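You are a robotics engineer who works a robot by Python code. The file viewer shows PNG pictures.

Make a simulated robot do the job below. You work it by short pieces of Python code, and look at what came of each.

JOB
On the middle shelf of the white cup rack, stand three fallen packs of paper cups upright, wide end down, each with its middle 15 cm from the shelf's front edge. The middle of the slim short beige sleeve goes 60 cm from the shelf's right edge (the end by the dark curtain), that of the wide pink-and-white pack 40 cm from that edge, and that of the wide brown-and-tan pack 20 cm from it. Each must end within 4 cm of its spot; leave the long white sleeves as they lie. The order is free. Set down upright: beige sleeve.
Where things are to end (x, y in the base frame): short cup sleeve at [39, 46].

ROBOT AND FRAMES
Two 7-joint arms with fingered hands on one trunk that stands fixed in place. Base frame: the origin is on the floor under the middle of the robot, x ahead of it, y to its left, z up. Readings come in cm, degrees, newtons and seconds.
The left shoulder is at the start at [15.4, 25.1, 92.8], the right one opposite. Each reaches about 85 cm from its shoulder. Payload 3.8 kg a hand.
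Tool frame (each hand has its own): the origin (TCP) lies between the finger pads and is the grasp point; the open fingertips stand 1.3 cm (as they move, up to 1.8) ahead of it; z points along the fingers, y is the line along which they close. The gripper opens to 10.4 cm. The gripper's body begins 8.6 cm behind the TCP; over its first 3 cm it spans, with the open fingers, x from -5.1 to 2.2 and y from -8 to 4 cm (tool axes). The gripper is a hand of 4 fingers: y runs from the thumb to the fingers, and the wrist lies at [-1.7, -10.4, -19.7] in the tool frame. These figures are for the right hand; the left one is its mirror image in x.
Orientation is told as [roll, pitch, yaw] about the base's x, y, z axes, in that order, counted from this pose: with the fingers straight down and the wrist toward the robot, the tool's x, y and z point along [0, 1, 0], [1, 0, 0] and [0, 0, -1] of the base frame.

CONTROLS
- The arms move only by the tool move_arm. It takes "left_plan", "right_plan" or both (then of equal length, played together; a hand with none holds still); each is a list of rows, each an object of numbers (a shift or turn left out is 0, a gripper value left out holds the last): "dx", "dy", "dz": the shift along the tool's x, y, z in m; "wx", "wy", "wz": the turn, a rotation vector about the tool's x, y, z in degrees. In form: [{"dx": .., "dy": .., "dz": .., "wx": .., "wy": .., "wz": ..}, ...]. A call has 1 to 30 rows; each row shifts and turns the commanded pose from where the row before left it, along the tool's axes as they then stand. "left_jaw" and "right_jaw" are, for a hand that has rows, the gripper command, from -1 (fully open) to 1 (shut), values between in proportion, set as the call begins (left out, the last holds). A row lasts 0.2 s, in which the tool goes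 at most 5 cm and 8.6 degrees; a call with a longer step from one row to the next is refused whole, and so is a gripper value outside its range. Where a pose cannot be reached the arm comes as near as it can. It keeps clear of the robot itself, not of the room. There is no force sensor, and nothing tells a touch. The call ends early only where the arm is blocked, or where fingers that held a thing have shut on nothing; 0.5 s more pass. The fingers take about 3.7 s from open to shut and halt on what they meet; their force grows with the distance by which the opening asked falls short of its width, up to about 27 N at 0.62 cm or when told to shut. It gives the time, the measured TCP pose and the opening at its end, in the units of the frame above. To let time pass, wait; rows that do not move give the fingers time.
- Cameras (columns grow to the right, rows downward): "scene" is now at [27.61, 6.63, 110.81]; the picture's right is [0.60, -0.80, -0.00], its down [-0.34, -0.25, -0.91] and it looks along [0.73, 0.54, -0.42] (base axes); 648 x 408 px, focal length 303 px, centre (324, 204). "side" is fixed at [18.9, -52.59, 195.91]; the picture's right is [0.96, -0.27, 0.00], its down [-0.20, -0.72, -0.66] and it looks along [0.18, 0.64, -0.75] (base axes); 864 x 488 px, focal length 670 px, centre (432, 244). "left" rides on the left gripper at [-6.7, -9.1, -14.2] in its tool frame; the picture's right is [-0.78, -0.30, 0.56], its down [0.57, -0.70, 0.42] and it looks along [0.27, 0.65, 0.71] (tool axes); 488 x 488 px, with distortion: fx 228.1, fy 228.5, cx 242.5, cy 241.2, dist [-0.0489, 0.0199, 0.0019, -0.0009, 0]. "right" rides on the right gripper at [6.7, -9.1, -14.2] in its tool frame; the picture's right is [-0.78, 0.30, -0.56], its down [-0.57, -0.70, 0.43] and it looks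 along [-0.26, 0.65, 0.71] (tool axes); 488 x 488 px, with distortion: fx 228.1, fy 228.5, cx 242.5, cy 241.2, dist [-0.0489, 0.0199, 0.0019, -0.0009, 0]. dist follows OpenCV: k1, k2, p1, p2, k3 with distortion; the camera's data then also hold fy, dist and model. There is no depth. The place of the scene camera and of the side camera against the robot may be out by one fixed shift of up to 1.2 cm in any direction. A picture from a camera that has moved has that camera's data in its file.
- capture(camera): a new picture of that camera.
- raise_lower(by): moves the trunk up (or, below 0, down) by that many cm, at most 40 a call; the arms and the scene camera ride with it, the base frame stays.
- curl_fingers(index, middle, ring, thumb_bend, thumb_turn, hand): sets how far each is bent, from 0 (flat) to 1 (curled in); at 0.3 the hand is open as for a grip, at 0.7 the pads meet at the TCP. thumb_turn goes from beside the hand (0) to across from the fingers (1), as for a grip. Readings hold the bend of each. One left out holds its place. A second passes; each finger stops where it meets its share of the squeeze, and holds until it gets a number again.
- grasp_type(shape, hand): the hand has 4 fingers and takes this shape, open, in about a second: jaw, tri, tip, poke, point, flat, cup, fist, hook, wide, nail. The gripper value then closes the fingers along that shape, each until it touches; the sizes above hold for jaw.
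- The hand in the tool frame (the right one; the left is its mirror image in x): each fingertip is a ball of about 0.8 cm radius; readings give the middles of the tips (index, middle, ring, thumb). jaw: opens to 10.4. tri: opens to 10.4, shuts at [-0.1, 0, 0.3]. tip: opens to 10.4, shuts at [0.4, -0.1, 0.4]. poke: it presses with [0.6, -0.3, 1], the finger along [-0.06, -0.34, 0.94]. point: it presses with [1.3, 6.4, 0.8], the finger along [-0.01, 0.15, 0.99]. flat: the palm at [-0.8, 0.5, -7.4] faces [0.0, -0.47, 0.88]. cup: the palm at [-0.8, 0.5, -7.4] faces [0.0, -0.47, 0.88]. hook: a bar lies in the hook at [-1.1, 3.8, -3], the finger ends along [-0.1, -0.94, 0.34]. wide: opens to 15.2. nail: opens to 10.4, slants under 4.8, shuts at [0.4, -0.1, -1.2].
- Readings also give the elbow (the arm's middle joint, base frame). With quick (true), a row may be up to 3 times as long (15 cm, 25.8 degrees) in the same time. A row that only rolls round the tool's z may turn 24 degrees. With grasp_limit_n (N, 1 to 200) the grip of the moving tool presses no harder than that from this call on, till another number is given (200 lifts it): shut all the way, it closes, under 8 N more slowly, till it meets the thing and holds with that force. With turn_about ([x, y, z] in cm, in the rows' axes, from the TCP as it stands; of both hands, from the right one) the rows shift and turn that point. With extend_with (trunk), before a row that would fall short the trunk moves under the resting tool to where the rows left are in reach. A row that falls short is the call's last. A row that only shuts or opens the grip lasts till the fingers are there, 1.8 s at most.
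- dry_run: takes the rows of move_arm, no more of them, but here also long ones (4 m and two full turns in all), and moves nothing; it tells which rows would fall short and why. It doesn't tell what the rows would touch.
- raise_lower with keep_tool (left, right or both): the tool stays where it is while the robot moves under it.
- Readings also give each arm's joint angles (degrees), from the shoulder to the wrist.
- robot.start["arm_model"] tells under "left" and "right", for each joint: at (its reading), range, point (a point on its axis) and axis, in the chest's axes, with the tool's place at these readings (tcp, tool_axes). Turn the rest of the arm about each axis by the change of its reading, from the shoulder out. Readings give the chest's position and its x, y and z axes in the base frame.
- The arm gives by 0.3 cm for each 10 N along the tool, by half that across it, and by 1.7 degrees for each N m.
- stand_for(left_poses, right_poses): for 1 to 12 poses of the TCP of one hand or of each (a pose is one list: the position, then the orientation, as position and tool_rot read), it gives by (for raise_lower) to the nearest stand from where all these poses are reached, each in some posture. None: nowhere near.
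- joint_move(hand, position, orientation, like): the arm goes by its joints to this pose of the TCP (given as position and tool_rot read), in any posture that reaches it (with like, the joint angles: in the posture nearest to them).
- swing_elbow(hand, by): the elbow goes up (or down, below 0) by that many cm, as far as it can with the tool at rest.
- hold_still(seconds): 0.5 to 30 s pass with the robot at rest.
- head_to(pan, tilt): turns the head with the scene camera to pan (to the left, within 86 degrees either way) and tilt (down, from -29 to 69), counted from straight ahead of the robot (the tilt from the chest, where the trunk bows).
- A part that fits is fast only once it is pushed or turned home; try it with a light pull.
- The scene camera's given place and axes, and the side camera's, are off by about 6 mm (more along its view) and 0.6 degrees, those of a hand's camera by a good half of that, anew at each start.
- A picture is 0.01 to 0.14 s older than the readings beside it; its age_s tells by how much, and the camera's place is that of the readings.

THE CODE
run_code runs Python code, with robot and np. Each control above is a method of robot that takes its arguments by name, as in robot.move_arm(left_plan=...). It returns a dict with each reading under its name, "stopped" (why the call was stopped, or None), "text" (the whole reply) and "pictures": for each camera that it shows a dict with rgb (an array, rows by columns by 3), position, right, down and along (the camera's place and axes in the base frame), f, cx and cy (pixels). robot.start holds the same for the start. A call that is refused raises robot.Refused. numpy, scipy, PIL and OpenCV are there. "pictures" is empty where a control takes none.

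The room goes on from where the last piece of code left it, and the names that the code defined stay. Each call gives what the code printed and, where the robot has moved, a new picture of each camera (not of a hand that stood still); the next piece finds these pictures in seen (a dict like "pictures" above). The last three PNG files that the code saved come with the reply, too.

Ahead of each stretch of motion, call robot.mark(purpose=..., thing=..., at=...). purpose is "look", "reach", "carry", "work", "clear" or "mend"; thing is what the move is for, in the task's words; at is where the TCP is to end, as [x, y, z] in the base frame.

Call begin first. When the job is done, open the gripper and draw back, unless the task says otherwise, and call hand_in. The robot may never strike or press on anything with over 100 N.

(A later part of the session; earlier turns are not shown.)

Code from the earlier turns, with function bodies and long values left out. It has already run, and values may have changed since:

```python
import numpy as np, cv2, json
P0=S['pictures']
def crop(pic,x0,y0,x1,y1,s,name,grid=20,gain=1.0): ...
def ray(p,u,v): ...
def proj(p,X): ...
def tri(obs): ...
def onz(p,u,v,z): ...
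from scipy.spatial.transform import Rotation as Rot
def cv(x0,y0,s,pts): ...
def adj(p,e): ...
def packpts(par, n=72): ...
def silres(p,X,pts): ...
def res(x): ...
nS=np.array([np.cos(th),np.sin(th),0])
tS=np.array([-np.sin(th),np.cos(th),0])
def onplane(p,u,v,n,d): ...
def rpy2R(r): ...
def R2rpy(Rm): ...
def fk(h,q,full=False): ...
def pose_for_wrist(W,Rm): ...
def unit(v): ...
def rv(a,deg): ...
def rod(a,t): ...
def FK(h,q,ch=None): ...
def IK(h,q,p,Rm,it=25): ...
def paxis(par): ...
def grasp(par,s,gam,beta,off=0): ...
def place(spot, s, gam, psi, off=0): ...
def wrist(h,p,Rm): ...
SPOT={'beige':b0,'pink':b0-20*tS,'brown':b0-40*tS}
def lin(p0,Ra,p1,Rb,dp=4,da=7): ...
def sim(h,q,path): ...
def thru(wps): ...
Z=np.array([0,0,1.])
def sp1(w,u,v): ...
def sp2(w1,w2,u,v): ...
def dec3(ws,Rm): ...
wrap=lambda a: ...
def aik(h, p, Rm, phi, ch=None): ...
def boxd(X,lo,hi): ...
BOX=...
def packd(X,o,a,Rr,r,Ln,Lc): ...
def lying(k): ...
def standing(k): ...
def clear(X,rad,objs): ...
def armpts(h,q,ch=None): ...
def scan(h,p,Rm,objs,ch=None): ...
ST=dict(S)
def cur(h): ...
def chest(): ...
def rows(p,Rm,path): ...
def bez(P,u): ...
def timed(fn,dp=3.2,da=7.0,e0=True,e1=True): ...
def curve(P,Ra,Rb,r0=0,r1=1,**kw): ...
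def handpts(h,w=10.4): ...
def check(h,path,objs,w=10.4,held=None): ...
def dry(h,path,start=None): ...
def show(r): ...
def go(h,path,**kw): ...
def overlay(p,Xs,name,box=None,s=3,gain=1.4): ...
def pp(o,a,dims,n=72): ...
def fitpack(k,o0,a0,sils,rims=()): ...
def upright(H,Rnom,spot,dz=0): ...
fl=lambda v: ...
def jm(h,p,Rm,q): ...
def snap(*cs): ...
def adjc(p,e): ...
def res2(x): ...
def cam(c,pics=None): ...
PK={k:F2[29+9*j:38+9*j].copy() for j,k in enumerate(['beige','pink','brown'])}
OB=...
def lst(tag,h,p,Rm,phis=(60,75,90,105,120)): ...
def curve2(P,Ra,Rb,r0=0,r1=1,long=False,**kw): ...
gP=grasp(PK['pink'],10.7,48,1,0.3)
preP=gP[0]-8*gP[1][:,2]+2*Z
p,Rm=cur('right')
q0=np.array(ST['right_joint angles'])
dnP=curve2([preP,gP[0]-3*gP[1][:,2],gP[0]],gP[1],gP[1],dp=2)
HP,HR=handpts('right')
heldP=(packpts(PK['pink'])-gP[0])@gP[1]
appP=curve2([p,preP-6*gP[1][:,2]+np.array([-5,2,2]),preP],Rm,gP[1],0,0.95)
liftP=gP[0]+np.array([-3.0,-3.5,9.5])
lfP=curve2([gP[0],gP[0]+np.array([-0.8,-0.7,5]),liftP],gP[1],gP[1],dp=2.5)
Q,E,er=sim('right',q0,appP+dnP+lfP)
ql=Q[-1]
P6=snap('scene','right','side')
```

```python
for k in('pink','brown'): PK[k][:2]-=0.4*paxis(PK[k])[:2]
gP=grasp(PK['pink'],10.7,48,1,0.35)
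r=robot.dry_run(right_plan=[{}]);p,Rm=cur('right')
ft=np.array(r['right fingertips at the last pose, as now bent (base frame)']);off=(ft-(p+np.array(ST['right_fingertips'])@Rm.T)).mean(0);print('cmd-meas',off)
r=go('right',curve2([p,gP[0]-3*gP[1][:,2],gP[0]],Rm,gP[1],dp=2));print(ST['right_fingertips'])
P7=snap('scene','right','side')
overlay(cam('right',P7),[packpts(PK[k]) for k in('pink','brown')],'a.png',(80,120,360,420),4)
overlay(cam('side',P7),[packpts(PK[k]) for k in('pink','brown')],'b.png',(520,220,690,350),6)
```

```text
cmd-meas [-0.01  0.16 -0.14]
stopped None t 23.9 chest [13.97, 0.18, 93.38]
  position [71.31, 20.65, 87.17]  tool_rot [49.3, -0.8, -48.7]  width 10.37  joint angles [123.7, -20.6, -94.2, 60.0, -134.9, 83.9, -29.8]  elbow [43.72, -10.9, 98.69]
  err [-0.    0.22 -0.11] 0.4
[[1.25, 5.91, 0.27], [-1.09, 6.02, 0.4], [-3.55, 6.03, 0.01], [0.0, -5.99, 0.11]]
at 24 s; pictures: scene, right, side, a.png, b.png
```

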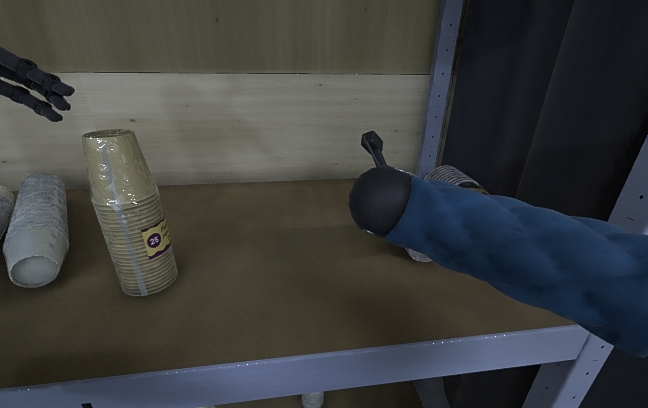

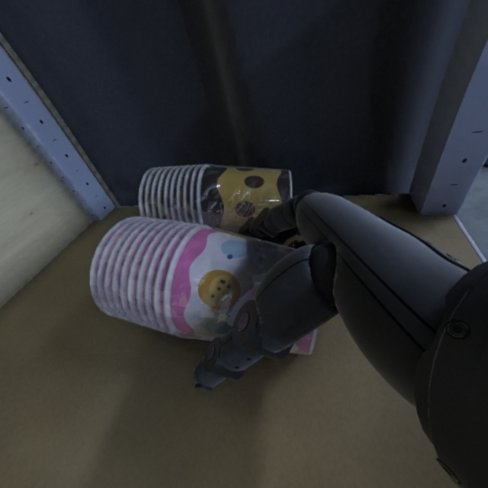

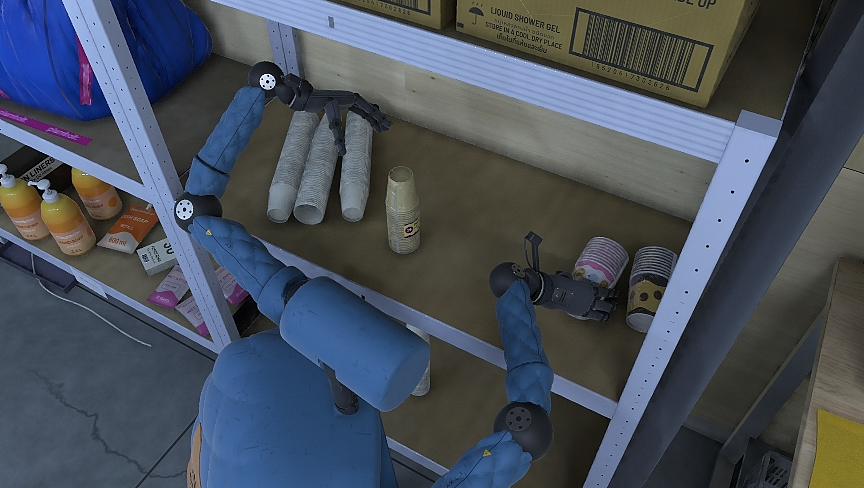

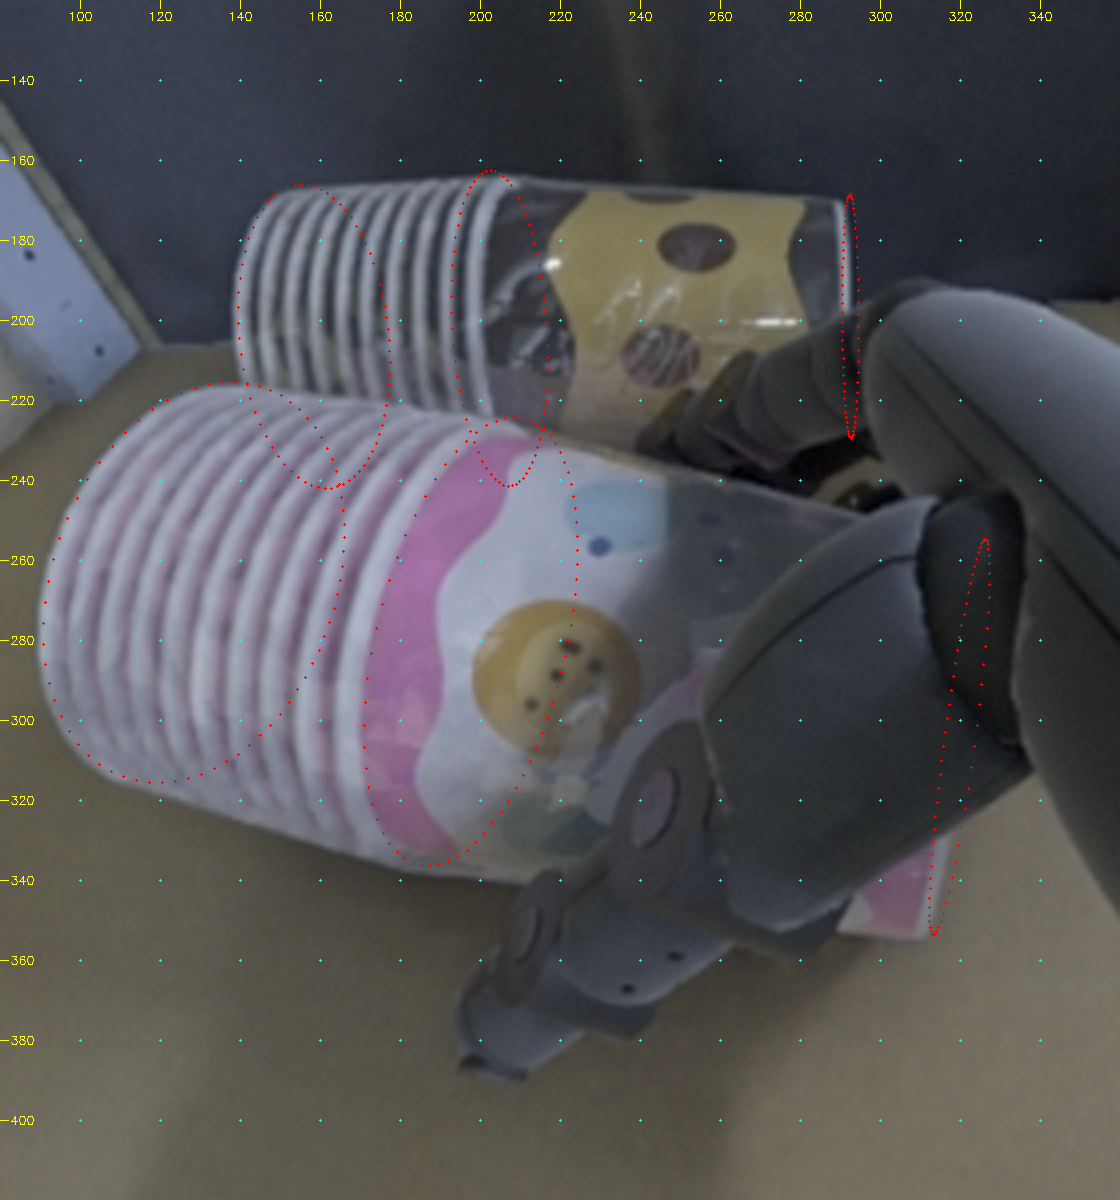

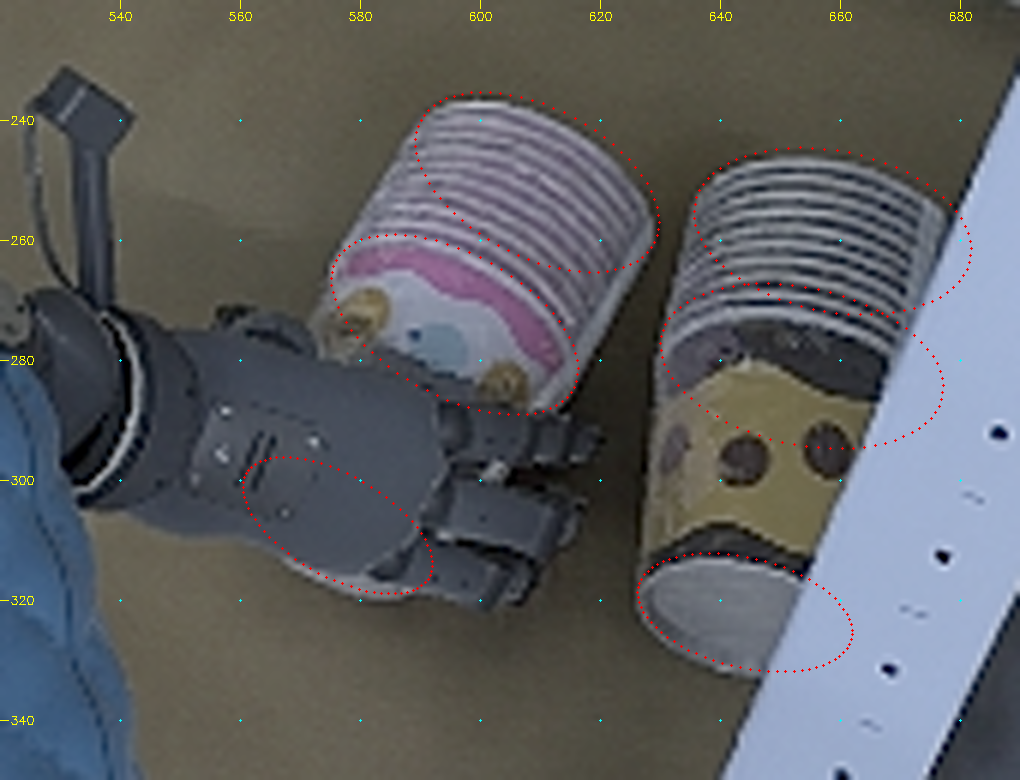

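```python
p,Rm=cur('right');HPk=((PK['pink'][:3]-p)@Rm,paxis(PK['pink'])@Rm);heldP=pp(*HPk,PK['pink'][5:])
r=robot.move_arm(right_plan=[{}],right_jaw=1,grasp_limit_n=16);show(r)
for k in('position','tool_rot','width','bend','fingertips'):print(k,ST['right_'+k])
P8=snap('right');p,Rm=cur('right')
overlay(cam('right',P8),[p+heldP@Rm.T],'a.png',(80,160,360,420),3)
```

```text
stopped None t 26.0 chest [13.96, 0.18, 93.38]
position [71.39, 20.56, 87.16]
tool_rot [49.3, -0.7, -48.7]
width 7.97
bend [0.4, 0.42, 0.45, 0.38, 0.99]
fingertips [[1.13, 4.6, 0.44], [-1.13, 4.39, 0.34], [-3.38, 3.96, -0.02], [-0.11, -4.71, 0.43]]
at 26 s; pictures: scene, right, side, a.png
```

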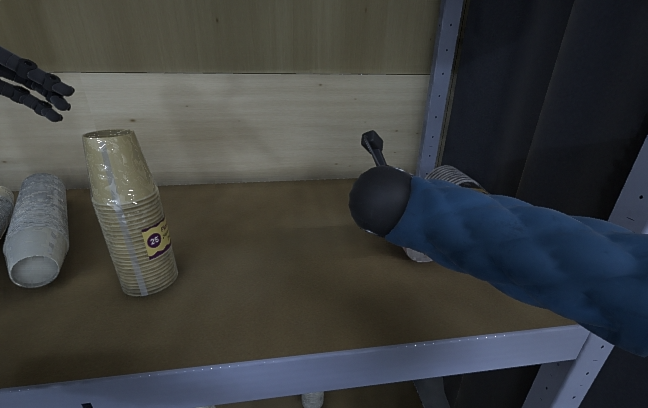

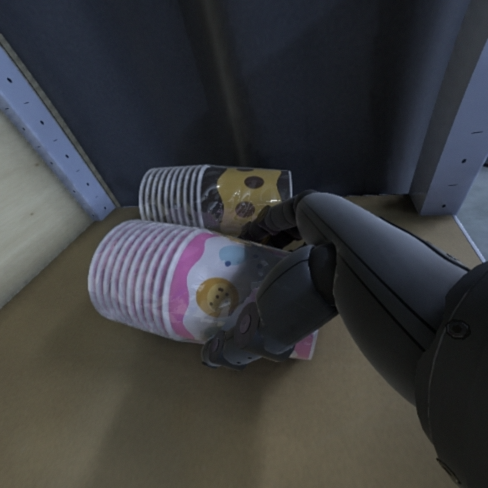

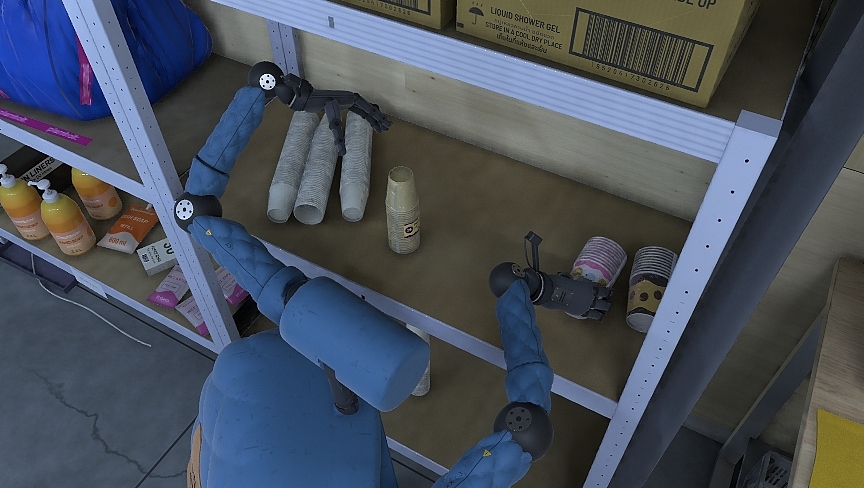

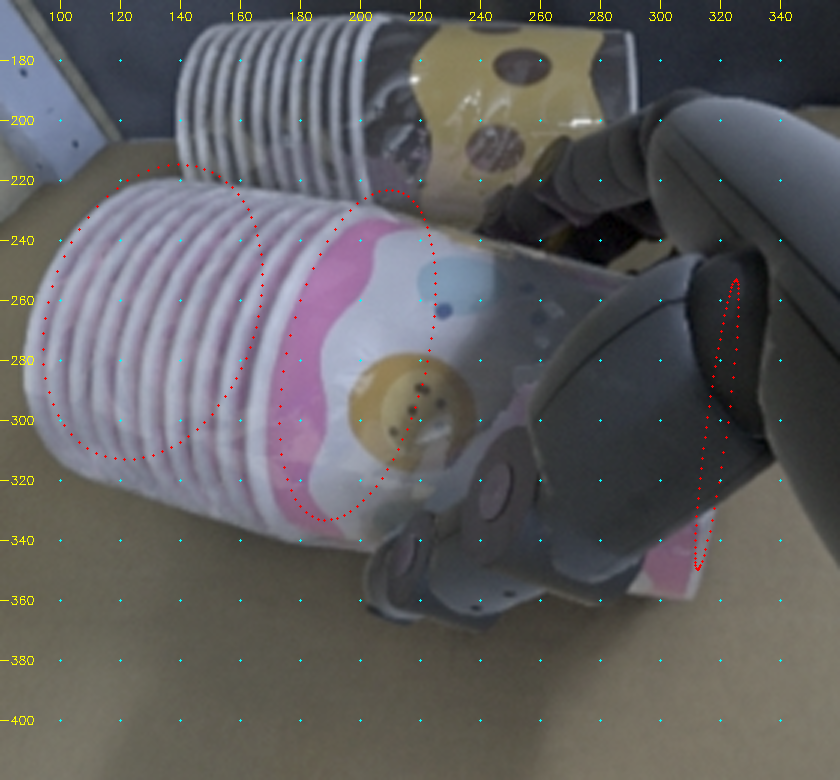

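```python
fP=place(SPOT['pink'],10.7,48,116,0.3)
robot.mark(purpose='carry',thing='wide pink-and-white pack',at=fl(fP[0].round(1)))
p,Rm=cur('right');liftP=p+np.array([-3.2,-3.5,10.5])
r=go('right',curve2([p,p+np.array([-0.8,-0.7,5]),liftP],Rm,Rm,dp=2.3));print(ST['right_fingertips'])
P9=snap('scene','right','side');p,Rm=cur('right')
overlay(cam('right',P9),[p+heldP@Rm.T],'a.png',(70,180,350,400),4)
overlay(cam('side',P9),[p+heldP@Rm.T],'b.png',(520,200,650,320),7)
```

```text
stopped None t 28.1 chest [13.95, 0.17, 93.42]
  position [68.14, 17.16, 97.7]  tool_rot [49.3, -0.7, -48.7]  width 7.98  joint angles [136.4, -13.0, -88.4, 70.1, -124.7, 90.7, -32.5]  elbow [43.12, -14.8, 106.0]
  err [-0.05  0.1   0.04] 0.0
[[1.13, 4.6, 0.44], [-1.09, 4.3, 0.41], [-3.38, 3.96, -0.02], [-0.06, -4.65, 0.39]]
at 28 s; pictures: scene, right, side, a.png, b.png
```

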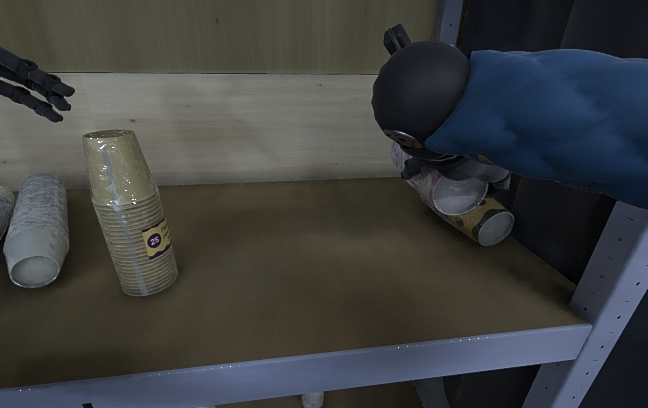

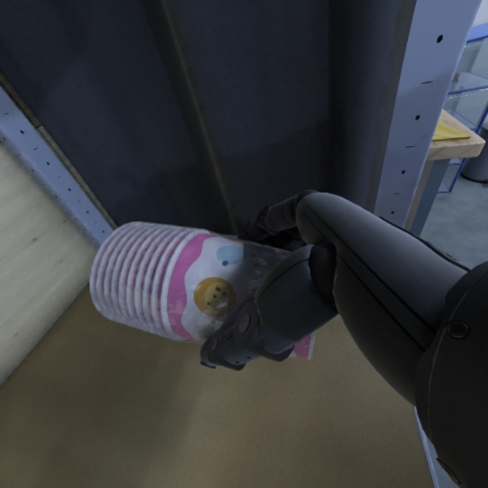

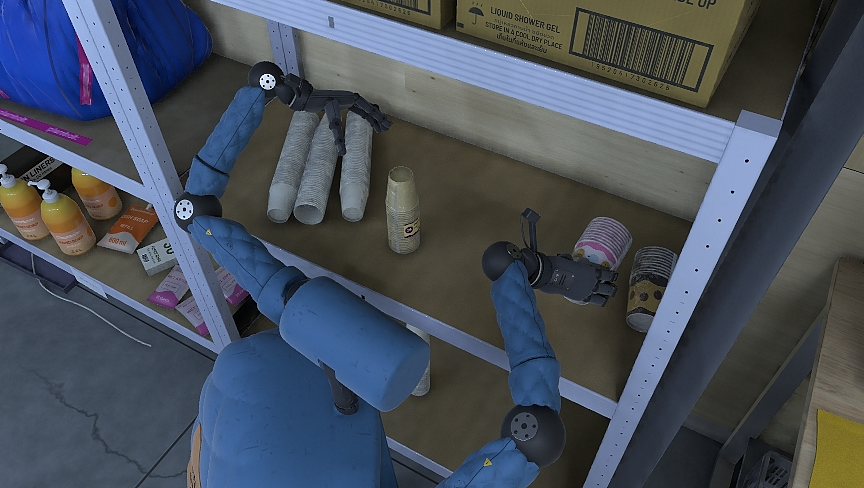

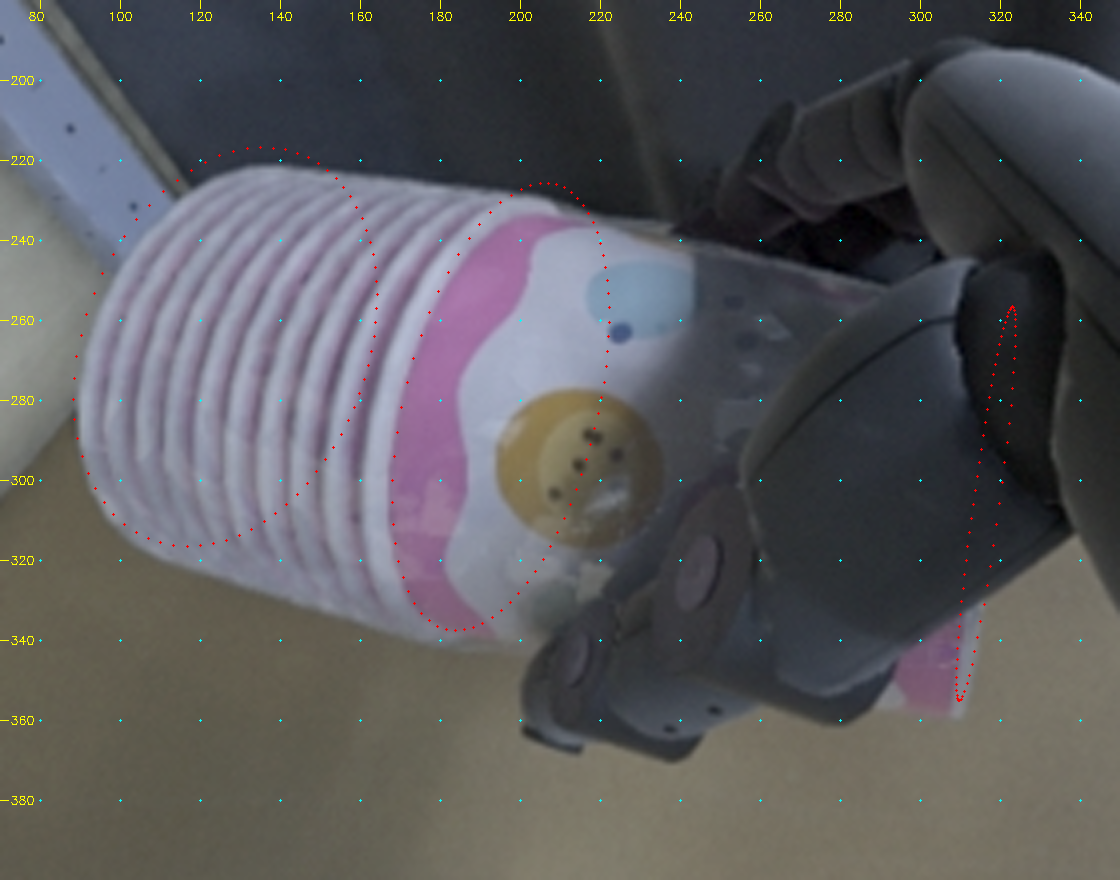

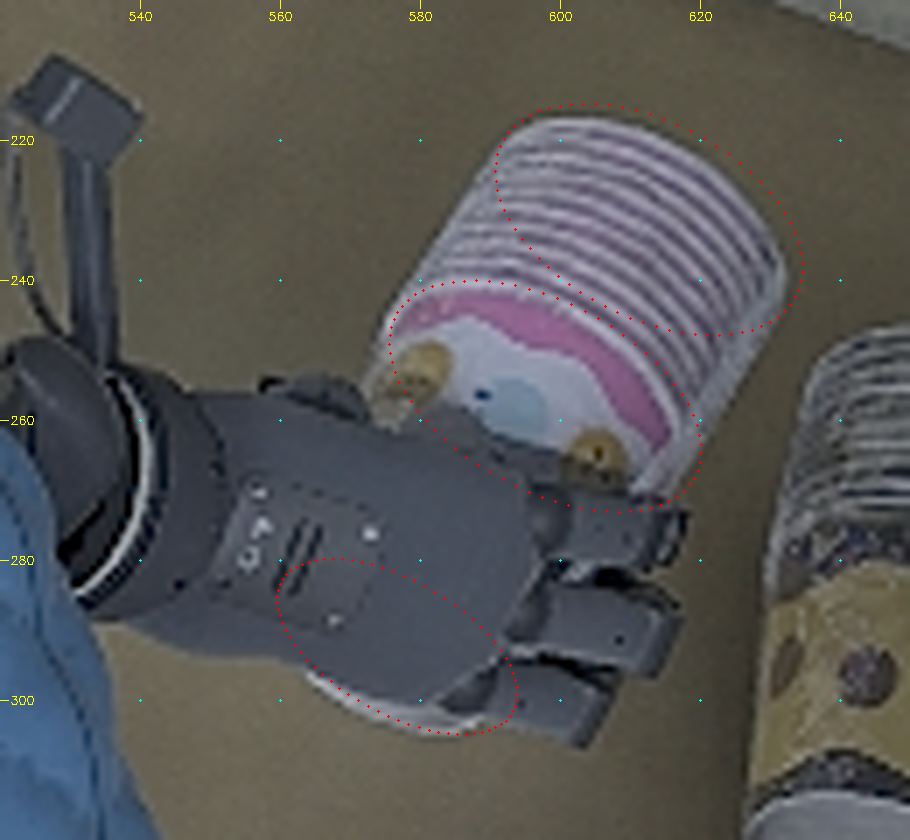

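```python
CH=chest()
o,a=fitpack('pink',p+Rm@HPk[0],Rm@HPk[1],[(cam('right',P9),cv(70,180,4,[(78,410),(100,300),(160,215),(260,165),(400,180),(540,198),(700,238),(870,286),(105,515),(170,563),(300,607),(430,643),(510,655),(880,712),(960,718),(982,620)])),
(cam('side',P9),cv(520,200,7,[(385,315),(440,230),(510,135),(590,116),(700,155),(785,270),(740,385),(690,470),(320,690),(420,735)]))])
HPk=((o-p)@Rm,a@Rm);heldP=pp(*HPk,PK['pink'][5:]);print(HPk)
fP2=upright(HPk,fP[1],SPOT['pink']);print(fP2[0],R2rpy(fP2[1]))
def jpath(h,q0,q1,pose0,pose1,bump=0,**kw):
    a=FK(h,q0);b=FK(h,q1);d0=pose0[0]-a[0];d1=pose1[0]-b[0]
    r0=Rot.from_matrix(a[1].T@pose0[1]).as_rotvec();r1=Rot.from_matrix(b[1].T@pose1[1]).as_rotvec()
    def fn(u):
        T,A=FK(h,q0+(q1-q0)*u)[:2]
        return T+d0*(1-u)+d1*u+bump*4*u*(1-u),(Rot.from_matrix(A)*Rot.from_rotvec(r0*(1-u)+r1*u)).as_matrix()
    return timed(fn,**kw)
q0=np.array(ST['right_joint angles']);topP=(fP2[0]+3*Z,fP2[1])
q1=min(aik('right',*topP,100),key=lambda q:np.abs(q-q0)[:6].sum());print(q1)
cP=jpath('right',q0,q1,cur('right'),topP,bump=1.0*Z,da=7.6);check('right',cP,OB['pink'],8,heldP)
r=dry('right',cP+[fP2]);Q,E,er=sim('right',q0,cP+[fP2]);print(er,Q.min(0),Q.max(0))
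```

```text
rms 0.54 shift [-0.14  0.14 -0.35] turn 0.9
(array([ 7.4 , -0.08,  7.5 ]), array([-0.73, -0.  , -0.68]))
[52.49 32.12 93.68] [-46.87   0.14 116.  ]
[134.43 -17.33 -79.44  69.23 -91.44  47.15 144.67]
29 rows: brown 8.4/brown 6.4 | brown 8.7/brown 7.0 | brown 9.2/brown 7.8 | brown 9.9/brown 8.4 | shelf 9.7/brown 8.9 | shelf 9.6/brown 9.2 | shelf 9.5/brown 9.4 | shelf 9.4/brown 9.5 | shelf 9.4/brown 9.4 | shelf 9.2/brown 9.3 | shelf 9.1/brown 9.2 | shelf 9.1/brown 9.1 | shelf 9.2/brown 9.1 | shelf 9.4/brown 9.2 | shelf 9.5/brown 9.6 | shelf 9.6/shelf 9.2 | shelf 9.6/shelf 8.1 | shelf 9.5/shelf 7.0 | shelf 9.4/shelf 6.0 | shelf 9.3/shelf 5.0 | shelf 9.4/shelf 4.2 | shelf 9.5/shelf 3.4 | shelf 9.6/shelf 2.9 | shelf 9.9/shelf 2.5 | shelf 10.2/shelf 2.3 | shelf 10.6/shelf 2.3 | beige 10.3/shelf 2.6 | beige 9.9/shelf 2.8 | beige 9.7/shelf 3.0
every row is in reach
right fingertips at the last pose, as now bent (base frame): [[50.1, 36.0, 92.6], [51.6, 36.4, 94.2], [52.8, 36.7, 96.1], [54.8, 28.0, 93.4]]
0.00048224812298906827 [ 114.6   -23.    -87.82   68.27 -130.77   62.53  -30.63] [ 135.85  -13.81  -57.67   72.77 -113.21   90.47  142.07]
at 28 s; pictures: scene, side
```

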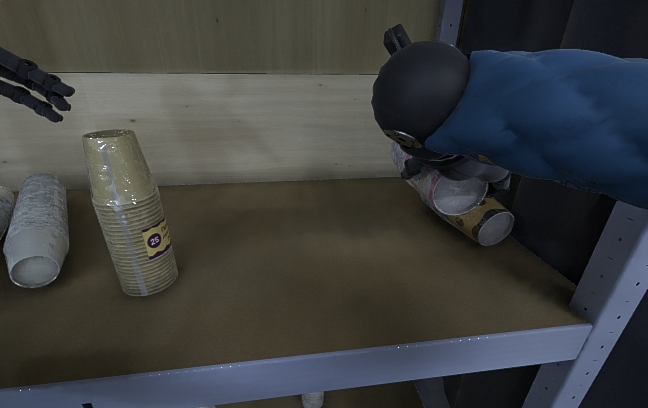

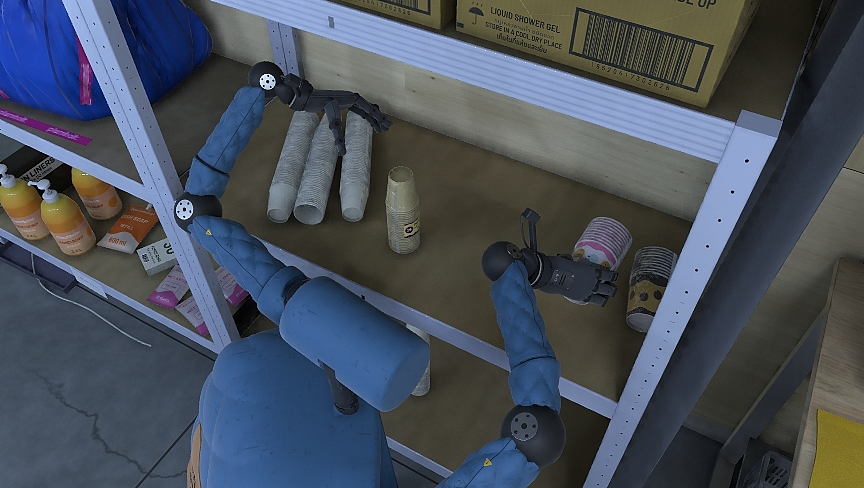

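```python
r=go('right',cP);print(ST['right_fingertips'])
P10=snap('scene','right','side','left');p,Rm=cur('right');X=p+heldP@Rm.T
def auto(c,PP,X,name,m=22,px=800):
    cc=cam(c,PP);uv=proj(cc,X);H,Wd=cc['rgb'].shape[:2]
    x0,y0=np.maximum(uv.min(0)-m,0).astype(int);x1,y1=np.minimum(uv.max(0)+m,[Wd,H]).astype(int)
    s=int(max(3,px//max(x1-x0,y1-y0)));overlay(cc,[X],name,(x0,y0,x1,y1),s);print(c,x0,y0,s)
auto('scene',P10,X,'a.png');auto('side',P10,X,'b.png');auto('right',P10,X,'c.png')
```

```text
stopped None t 34.3 chest [13.87, 0.15, 93.49]
  position [52.67, 32.13, 96.64]  tool_rot [-46.6, 0.0, 115.9]  width 8.02  joint angles [140.1, -17.3, -85.5, 68.7, -83.6, 41.8, 144.7]  elbow [41.26, -12.66, 107.27]
  err [ 0.18  0.01 -0.04] 0.3
[[1.13, 4.6, 0.44], [-1.09, 4.3, 0.41], [-3.38, 3.96, -0.02], [-0.06, -4.65, 0.39]]
scene 234 115 4
side 441 179 6
right 66 197 3
at 34 s; pictures: scene, right, side, a.png, b.png, c.png
```

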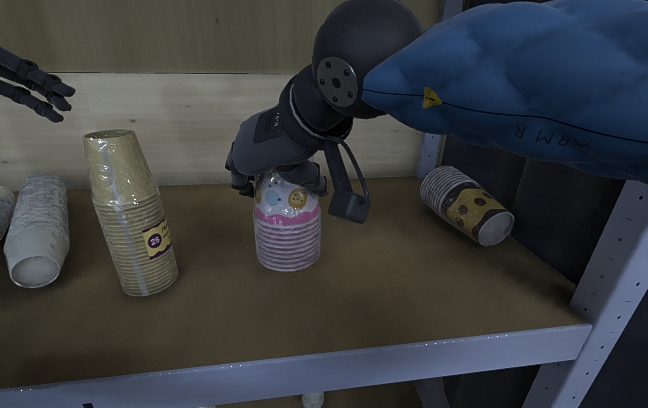

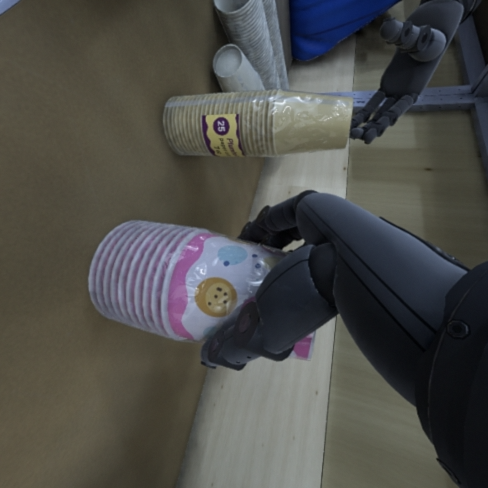

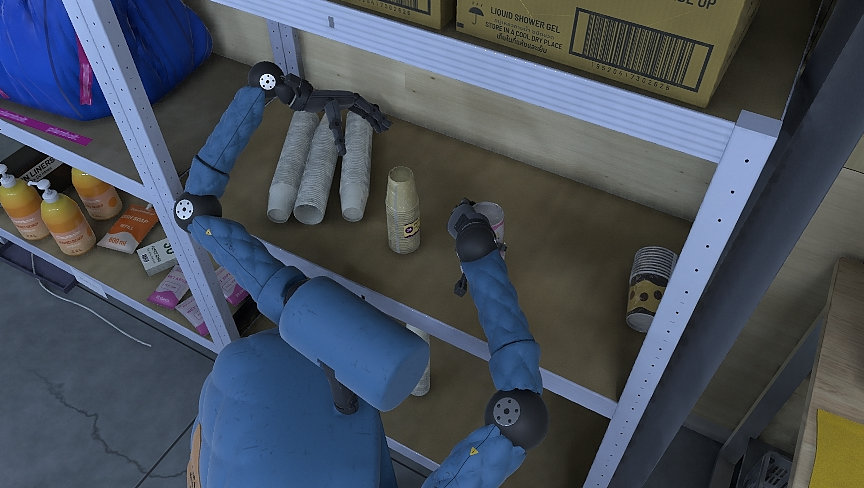

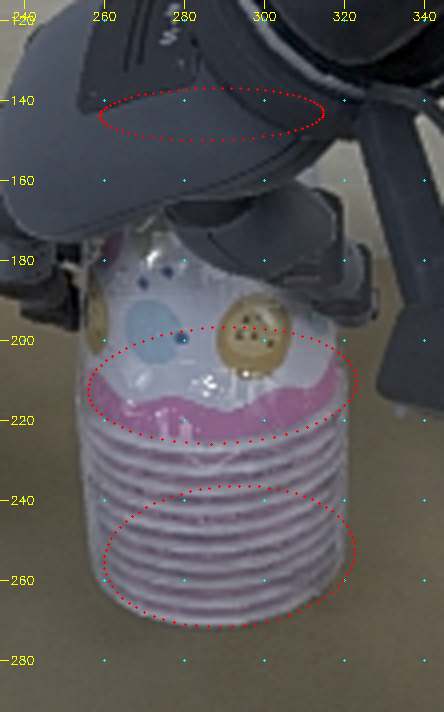

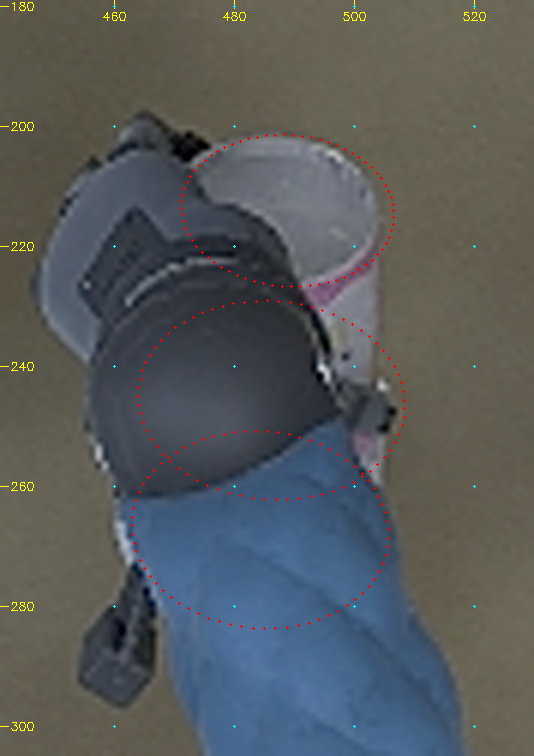

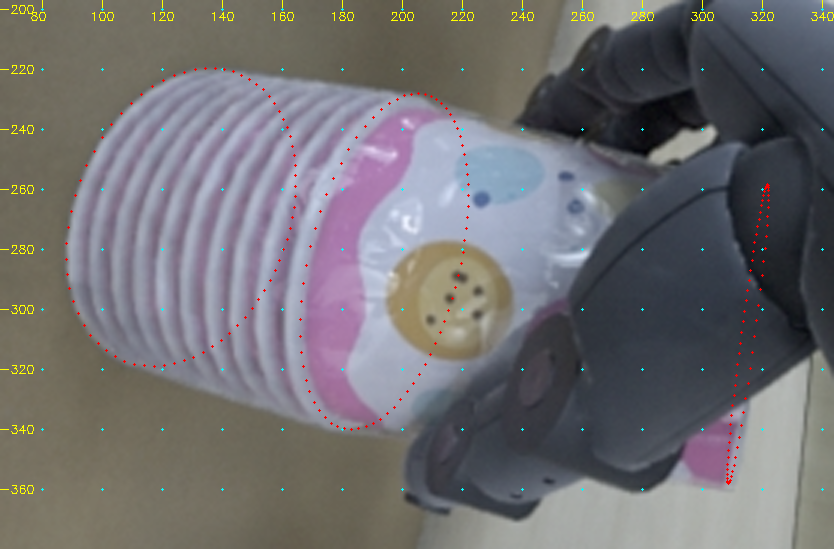

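```python
p,Rm=cur('right');print(p+Rm@HPk[0],Rm@HPk[1])
r=go('right',[(p-d*Z,Rm) for d in (0.6,1.5,2.2,2.7,3.0,3.2)]);print(ST['right_fingertips'])
P11=snap('scene','right');p,Rm=cur('right');X=p+heldP@Rm.T;print(p+Rm@HPk[0])
auto('scene',P11,X,'a.png');auto('right',P11,X,'c.png')
def shift(A,B,box):
    x0,y0,x1,y1=box;g=lambda P:cv2.cvtColor(P['rgb'][y0:y1,x0:x1],cv2.COLOR_RGB2GRAY).astype(np.float32)
    return np.round(cv2.phaseCorrelate(g(A),g(B),cv2.createHanningWindow((x1-x0,y1-y0),cv2.CV_32F))[0],2)
print(shift(P10['right'],P11['right'],(185,250,245,320)),shift(P10['right'],P11['right'],(90,240,170,320)))
```

```text
[53.03 32.22 86.11] [ 0.01 -0.    1.  ]
stopped None t 35.9 chest [13.87, 0.15, 93.49]
  position [52.44, 32.22, 93.46]  tool_rot [-46.7, 0.1, 116.1]  width 8.02  joint angles [138.3, -16.7, -89.1, 72.6, -87.6, 38.2, 149.0]  elbow [42.15, -13.05, 106.68]
  err [-0.23  0.09  0.02] 0.2
[[1.13, 4.6, 0.44], [-1.09, 4.3, 0.41], [-3.38, 3.96, -0.02], [-0.06, -4.65, 0.39]]
[52.82 32.3  82.93]
scene 234 138 4
right 67 194 3
[ 0.03 -0.08] [-0.1   0.23]
at 36 s; pictures: scene, right, side, a.png, c.png
```

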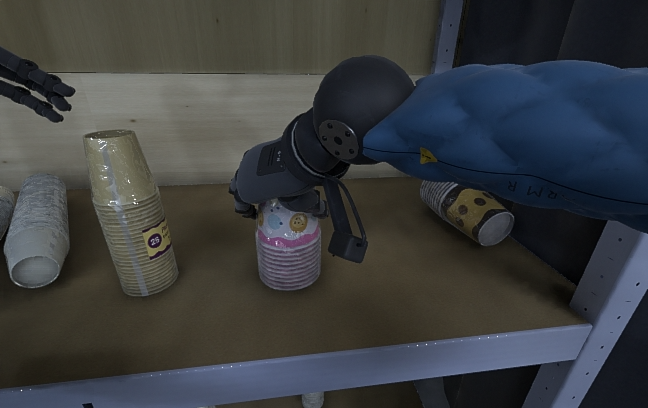

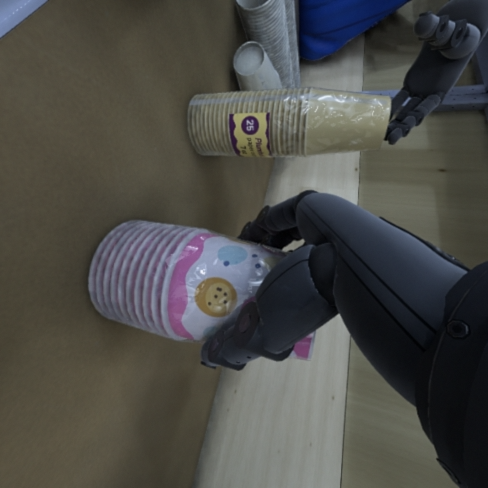

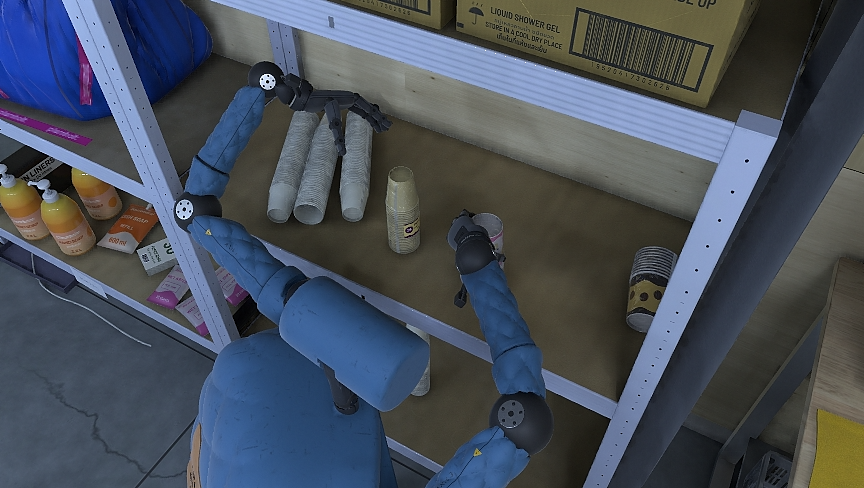

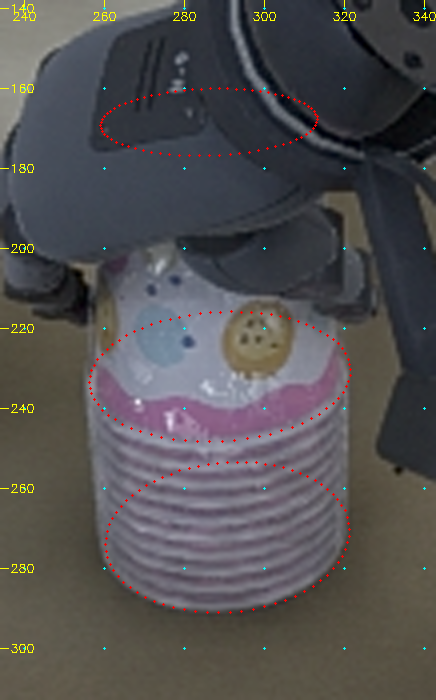

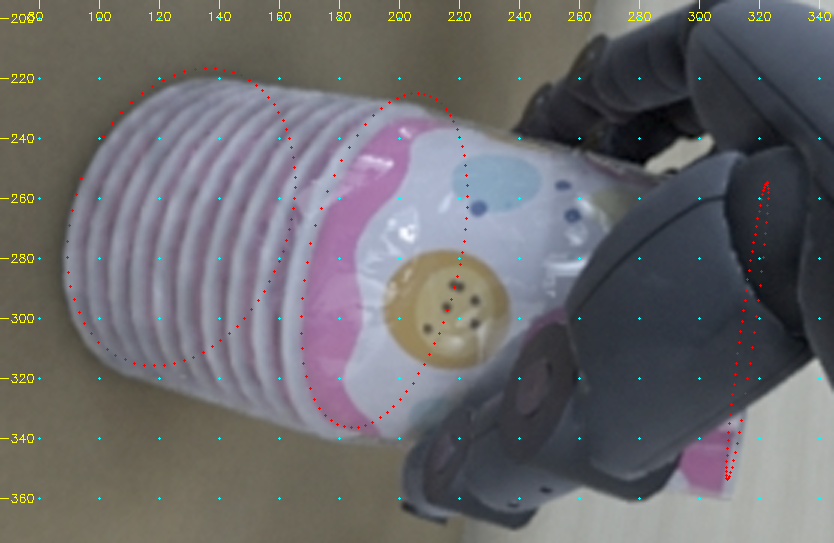

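```python
def vline(obs):
    A=[];b=[]
    for c,pts in obs:
        for u,v in pts:
            o,d=ray(c,u,v);n=unit([-d[1],d[0]]);A.append(n);b.append(n@o[:2])
    X=np.linalg.lstsq(np.array(A),np.array(b),rcond=None)[0];return X,X@nS[:2],X@tS[:2],np.array(A)@X-b
print(vline([(cam('right',P6),[(186,110),(222,215)]),(cam('right',P7),[(237,125),(245,162)]),(cam('scene',P0),[(530,145),(512,212)]),(cam('right',P0),[(258,97),(216,146)])]))
print('post',vline([(cam('right',P6),[(381,3),(355,195)]),(cam('right',P9),[(415,3),(378,205)]),(cam('scene',P0),[(569.5,304),(645,138)]),(cam('right',P0),[(210.5,230),(440,2)])]))
CH=chest();p,Rm=cur('right');SPOT['pink']=np.r_[(p+Rm@HPk[0])[:2],0];OB['brown']['pink']=standing('pink');q0=np.array(ST['right_joint angles'])
outP=p-9*Rm[:,2]+np.array([1,-1.5,0.5]);bkP=curve2([p,p-5*Rm[:,2],outP],Rm,Rm,dp=2.3,e1=False)
allo={**OB['brown'],'brown':lying('brown')}
check('right',bkP,allo);Q,E,er=sim('right',q0,bkP);qo=Q[-1];print(er,qo,wrist('right',outP,Rm))
for beta in (2,10):
    gW=grasp(PK['brown'],10.7,48,beta,0.2);preW=gW[0]-7*gW[1][:,2]+2.5*Z
    q1=min(aik('right',preW,gW[1],95),key=lambda q:np.abs(q-qo)[:6].sum());print('beta',beta,gW[0],preW,q1)
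    tr=jpath('right',qo,q1,(outP,Rm),(preW,gW[1]),da=8.2,e0=False);dn=curve2([preW,gW[0]-3*gW[1][:,2],gW[0]],gW[1],gW[1],dp=2)
    print([a[0].round().tolist() for a in tr[::3]]);check('right',tr+dn,allo)
    Q,E,er=sim('right',qo,tr+dn);print(er,Q[-1],min(clear(*armpts('right',q),allo) for q in Q))
```

```text
(array([92.26,  8.21]), np.float64(71.29033332040245), np.float64(-59.13319195049659), array([-0.33, -0.26,  0.23,  0.16, -0.74, -0.44,  1.44, -0.04]))
post (array([70.14, -1.4 ]), np.float64(48.82426802461421), np.float64(-50.3828844408225), array([-0.1 , -0.25,  0.01,  0.31, -0.  ,  0.03,  0.  ,  0.02]))
6 rows: pink 0.7 | pink 1.2 | pink 1.5 | pink 1.5 | pink 2.1 | pink 3.1
0.0006268736597977036 [146.24  -8.27 -83.34  84.12 -84.65  43.49 155.1 ] [ 40.29  12.74 114.9 ]
beta 2 [81.86 14.1  87.17] [78.58 10.03 94.32] [ 125.32    0.4   -86.74   67.84 -131.32   70.87  -52.36]
[[49.0, 27.0, 100.0], [55.0, 26.0, 101.0], [60.0, 24.0, 102.0], [64.0, 23.0, 103.0], [67.0, 21.0, 103.0], [70.0, 19.0, 102.0], [73.0, 17.0, 100.0], [76.0, 15.0, 98.0], [78.0, 11.0, 95.0]]
34 rows: pink 1.5 | pink 0.1 | pink -1.2 | pink -2.0 | pink -1.1 | pink -0.8 | pink 0.1 | pink 0.4 | pink 1.9 | pink 3.7 | pink 5.5 | pink 7.5 | post 8.6 | post 8.0 | post 7.6 | post 7.3 | post 7.2 | brown 6.7 | brown 5.4 | brown 3.9 | brown 2.6 | brown 1.8 | brown 1.6 | brown 2.0 | curtain 1.3 | curtain 0.3 | curtain -0.2 | curtain -0.2 | curtain -0.1 | curtain -0.0 | curtain 0.1 | curtain 0.2 | curtain 0.3 | curtain 0.4
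0.0007629215390187336 [ 134.97  -15.17 -125.13   51.25 -105.04   45.86  -41.13] (5.9, 'post')
beta 10 [81.84 14.12 87.17] [77.99 10.48 94.24] [ 123.83   -0.61  -87.05   71.6  -140.81   74.86  -50.56]
[[49.0, 27.0, 100.0], [55.0, 26.0, 101.0], [59.0, 24.0, 101.0], [63.0, 23.0, 102.0], [67.0, 22.0, 102.0], [69.0, 20.0, 102.0], [72.0, 18.0, 100.0], [74.0, 16.0, 98.0], [77.0, 13.0, 96.0], [78.0, 10.0, 94.0]]
35 rows: pink 1.5 | pink -0.0 | pink -1.1 | pink -2.0 | pink -1.4 | pink -1.1 | pink -0.5 | pink -0.0 | pink 1.4 | pink 3.0 | pink 4.7 | pink 6.6 | pink 8.6 | post 9.4 | post 9.1 | post 8.9 | brown 8.2 | brown 7.4 | brown 6.2 | brown 4.8 | brown 3.5 | brown 2.5 | brown 1.9 | brown 1.9 | brown 2.4 | curtain 2.0 | curtain 1.1 | curtain 0.7 | curtain 0.7 | curtain 0.7 | curtain 0.7 | curtain 0.6 | curtain 0.6 | curtain 0.6 | brown 0.6
0.0008323655942253414 [ 138.01  -18.98 -133.38   53.86 -109.12   45.55  -32.61] (8.0, 'post')
at 36 s; pictures: none, as the robot has not moved
```

```python
BOX['curtain']=([44,-70,0],[110,-57.5,200])
bkP=curve2([p,p-5*Rm[:,2],outP],Rm,Rm,dp=2.6)
gW=grasp(PK['brown'],10.7,48,10,0.2);preW=gW[0]-7*gW[1][:,2]+2.5*Z
def mixpath(h,qa,qb,P,Ra,Rb,**kw):
    r0=Rot.from_matrix(FK(h,qa)[1].T@Ra).as_rotvec();r1=Rot.from_matrix(FK(h,qb)[1].T@Rb).as_rotvec()
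    def fn(u): return bez(P,u),(Rot.from_matrix(FK(h,qa+(qb-qa)*u)[1])*Rot.from_rotvec(r0*(1-u)+r1*u)).as_matrix()
    return timed(fn,**kw)
ctl=[outP,np.array([54,14.5,105.]),np.array([72,14,101.]),preW]
tr=mixpath('right',qo,q1,ctl,Rm,gW[1],da=8.3);check('right',tr,allo)
print([wrist('right',*a).round().tolist() for a in tr[::3]])
pre=[bkP[-1]]+tr[3::4]+[tr[-1],gW]
dry('right',pre)
heldW=(packpts(PK['brown'])-gW[0])@gW[1]
liftW=gW[0]+np.array([-5.5,0.5,9.5]);lfW=curve2([gW[0],gW[0]+np.array([-1,0,5]),liftW],gW[1],gW[1],dp=2.3)
ql=min(aik('right',liftW,gW[1],105),key=lambda q:np.abs(q-q1).sum());print(ql)
for psi in (58,64,70,90,100):
    fW=place(SPOT['brown'],10.6,47,psi,0.4);qs=[q for q in aik('right',fW[0]+3*Z,fW[1],90) if q[5]>0];print('psi',psi,qs)
    if not qs:continue
    c=jpath('right',ql,qs[0],lfW[-1],(fW[0]+3*Z,fW[1]),bump=Z*1.0,da=8)
    HP,HR=handpts('right',8);print(len(c),min(clear(a+HP@b.T,HR,OB['brown']) for a,b in c),min(clear(a+heldW@b.T,0,OB['brown']) for a,b in c))
    try:dry('right',pre+[lfW[-1]]+c[2::3]+[c[-1],fW,(fW[0]-10*fW[1][:,2],fW[1])])
    except robot.Refused as e:print(e)
```

```text
29 rows: pink 3.0 | pink 2.6 | pink 2.2 | pink 1.9 | pink 1.9 | pink 2.1 | pink 2.0 | pink 2.4 | pink 3.3 | pink 4.4 | pink 5.8 | pink 7.3 | pink 8.9 | post 10.1 | post 9.1 | post 8.2 | post 7.5 | post 7.0 | post 5.8 | post 4.4 | post 3.5 | post 2.9 | brown 2.4 | post 2.3 | post 2.2 | post 2.1 | post 2.2 | post 2.3 | curtain 2.2
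[[40.0, 12.0, 115.0], [40.0, 10.0, 115.0], [40.0, 7.0, 114.0], [42.0, 6.0, 113.0], [44.0, 4.0, 111.0], [48.0, 3.0, 109.0], [51.0, 3.0, 108.0], [54.0, 3.0, 106.0], [57.0, 4.0, 105.0], [58.0, 5.0, 104.0]]
every row is in reach
right fingertips at the last pose, as now bent (base frame): [[86.0, 12.0, 88.6], [85.1, 10.8, 86.9], [84.0, 9.5, 85.5], [78.5, 17.0, 86.2]]
[ 131.17   -7.85  -92.48   64.79 -132.51   73.27  -48.09]
psi 58 []
psi 64 []
psi 70 []
psi 90 [array([ 127.77,   -2.91,  -76.76,   74.22, -110.82,   59.32,  159.31])]
31 (4.8, 'post') (2.5, 'shelf')
every row is in reach
right fingertips at the last pose, as now bent (base frame): [[58.9, 22.4, 99.5], [60.4, 22.1, 101.2], [61.6, 21.8, 103.0], [59.6, 13.1, 100.3]]
psi 100 [array([127.75,   0.08, -77.83,  73.41, -99.14,  52.96, 145.03])]
30 (3.3, 'post') (2.3, 'shelf')
every row is in reach
right fingertips at the last pose, as now bent (base frame): [[58.2, 20.9, 99.5], [59.7, 20.9, 101.2], [61.0, 20.8, 103.0], [60.5, 11.9, 100.4]]
at 36 s; pictures: scene, side
```

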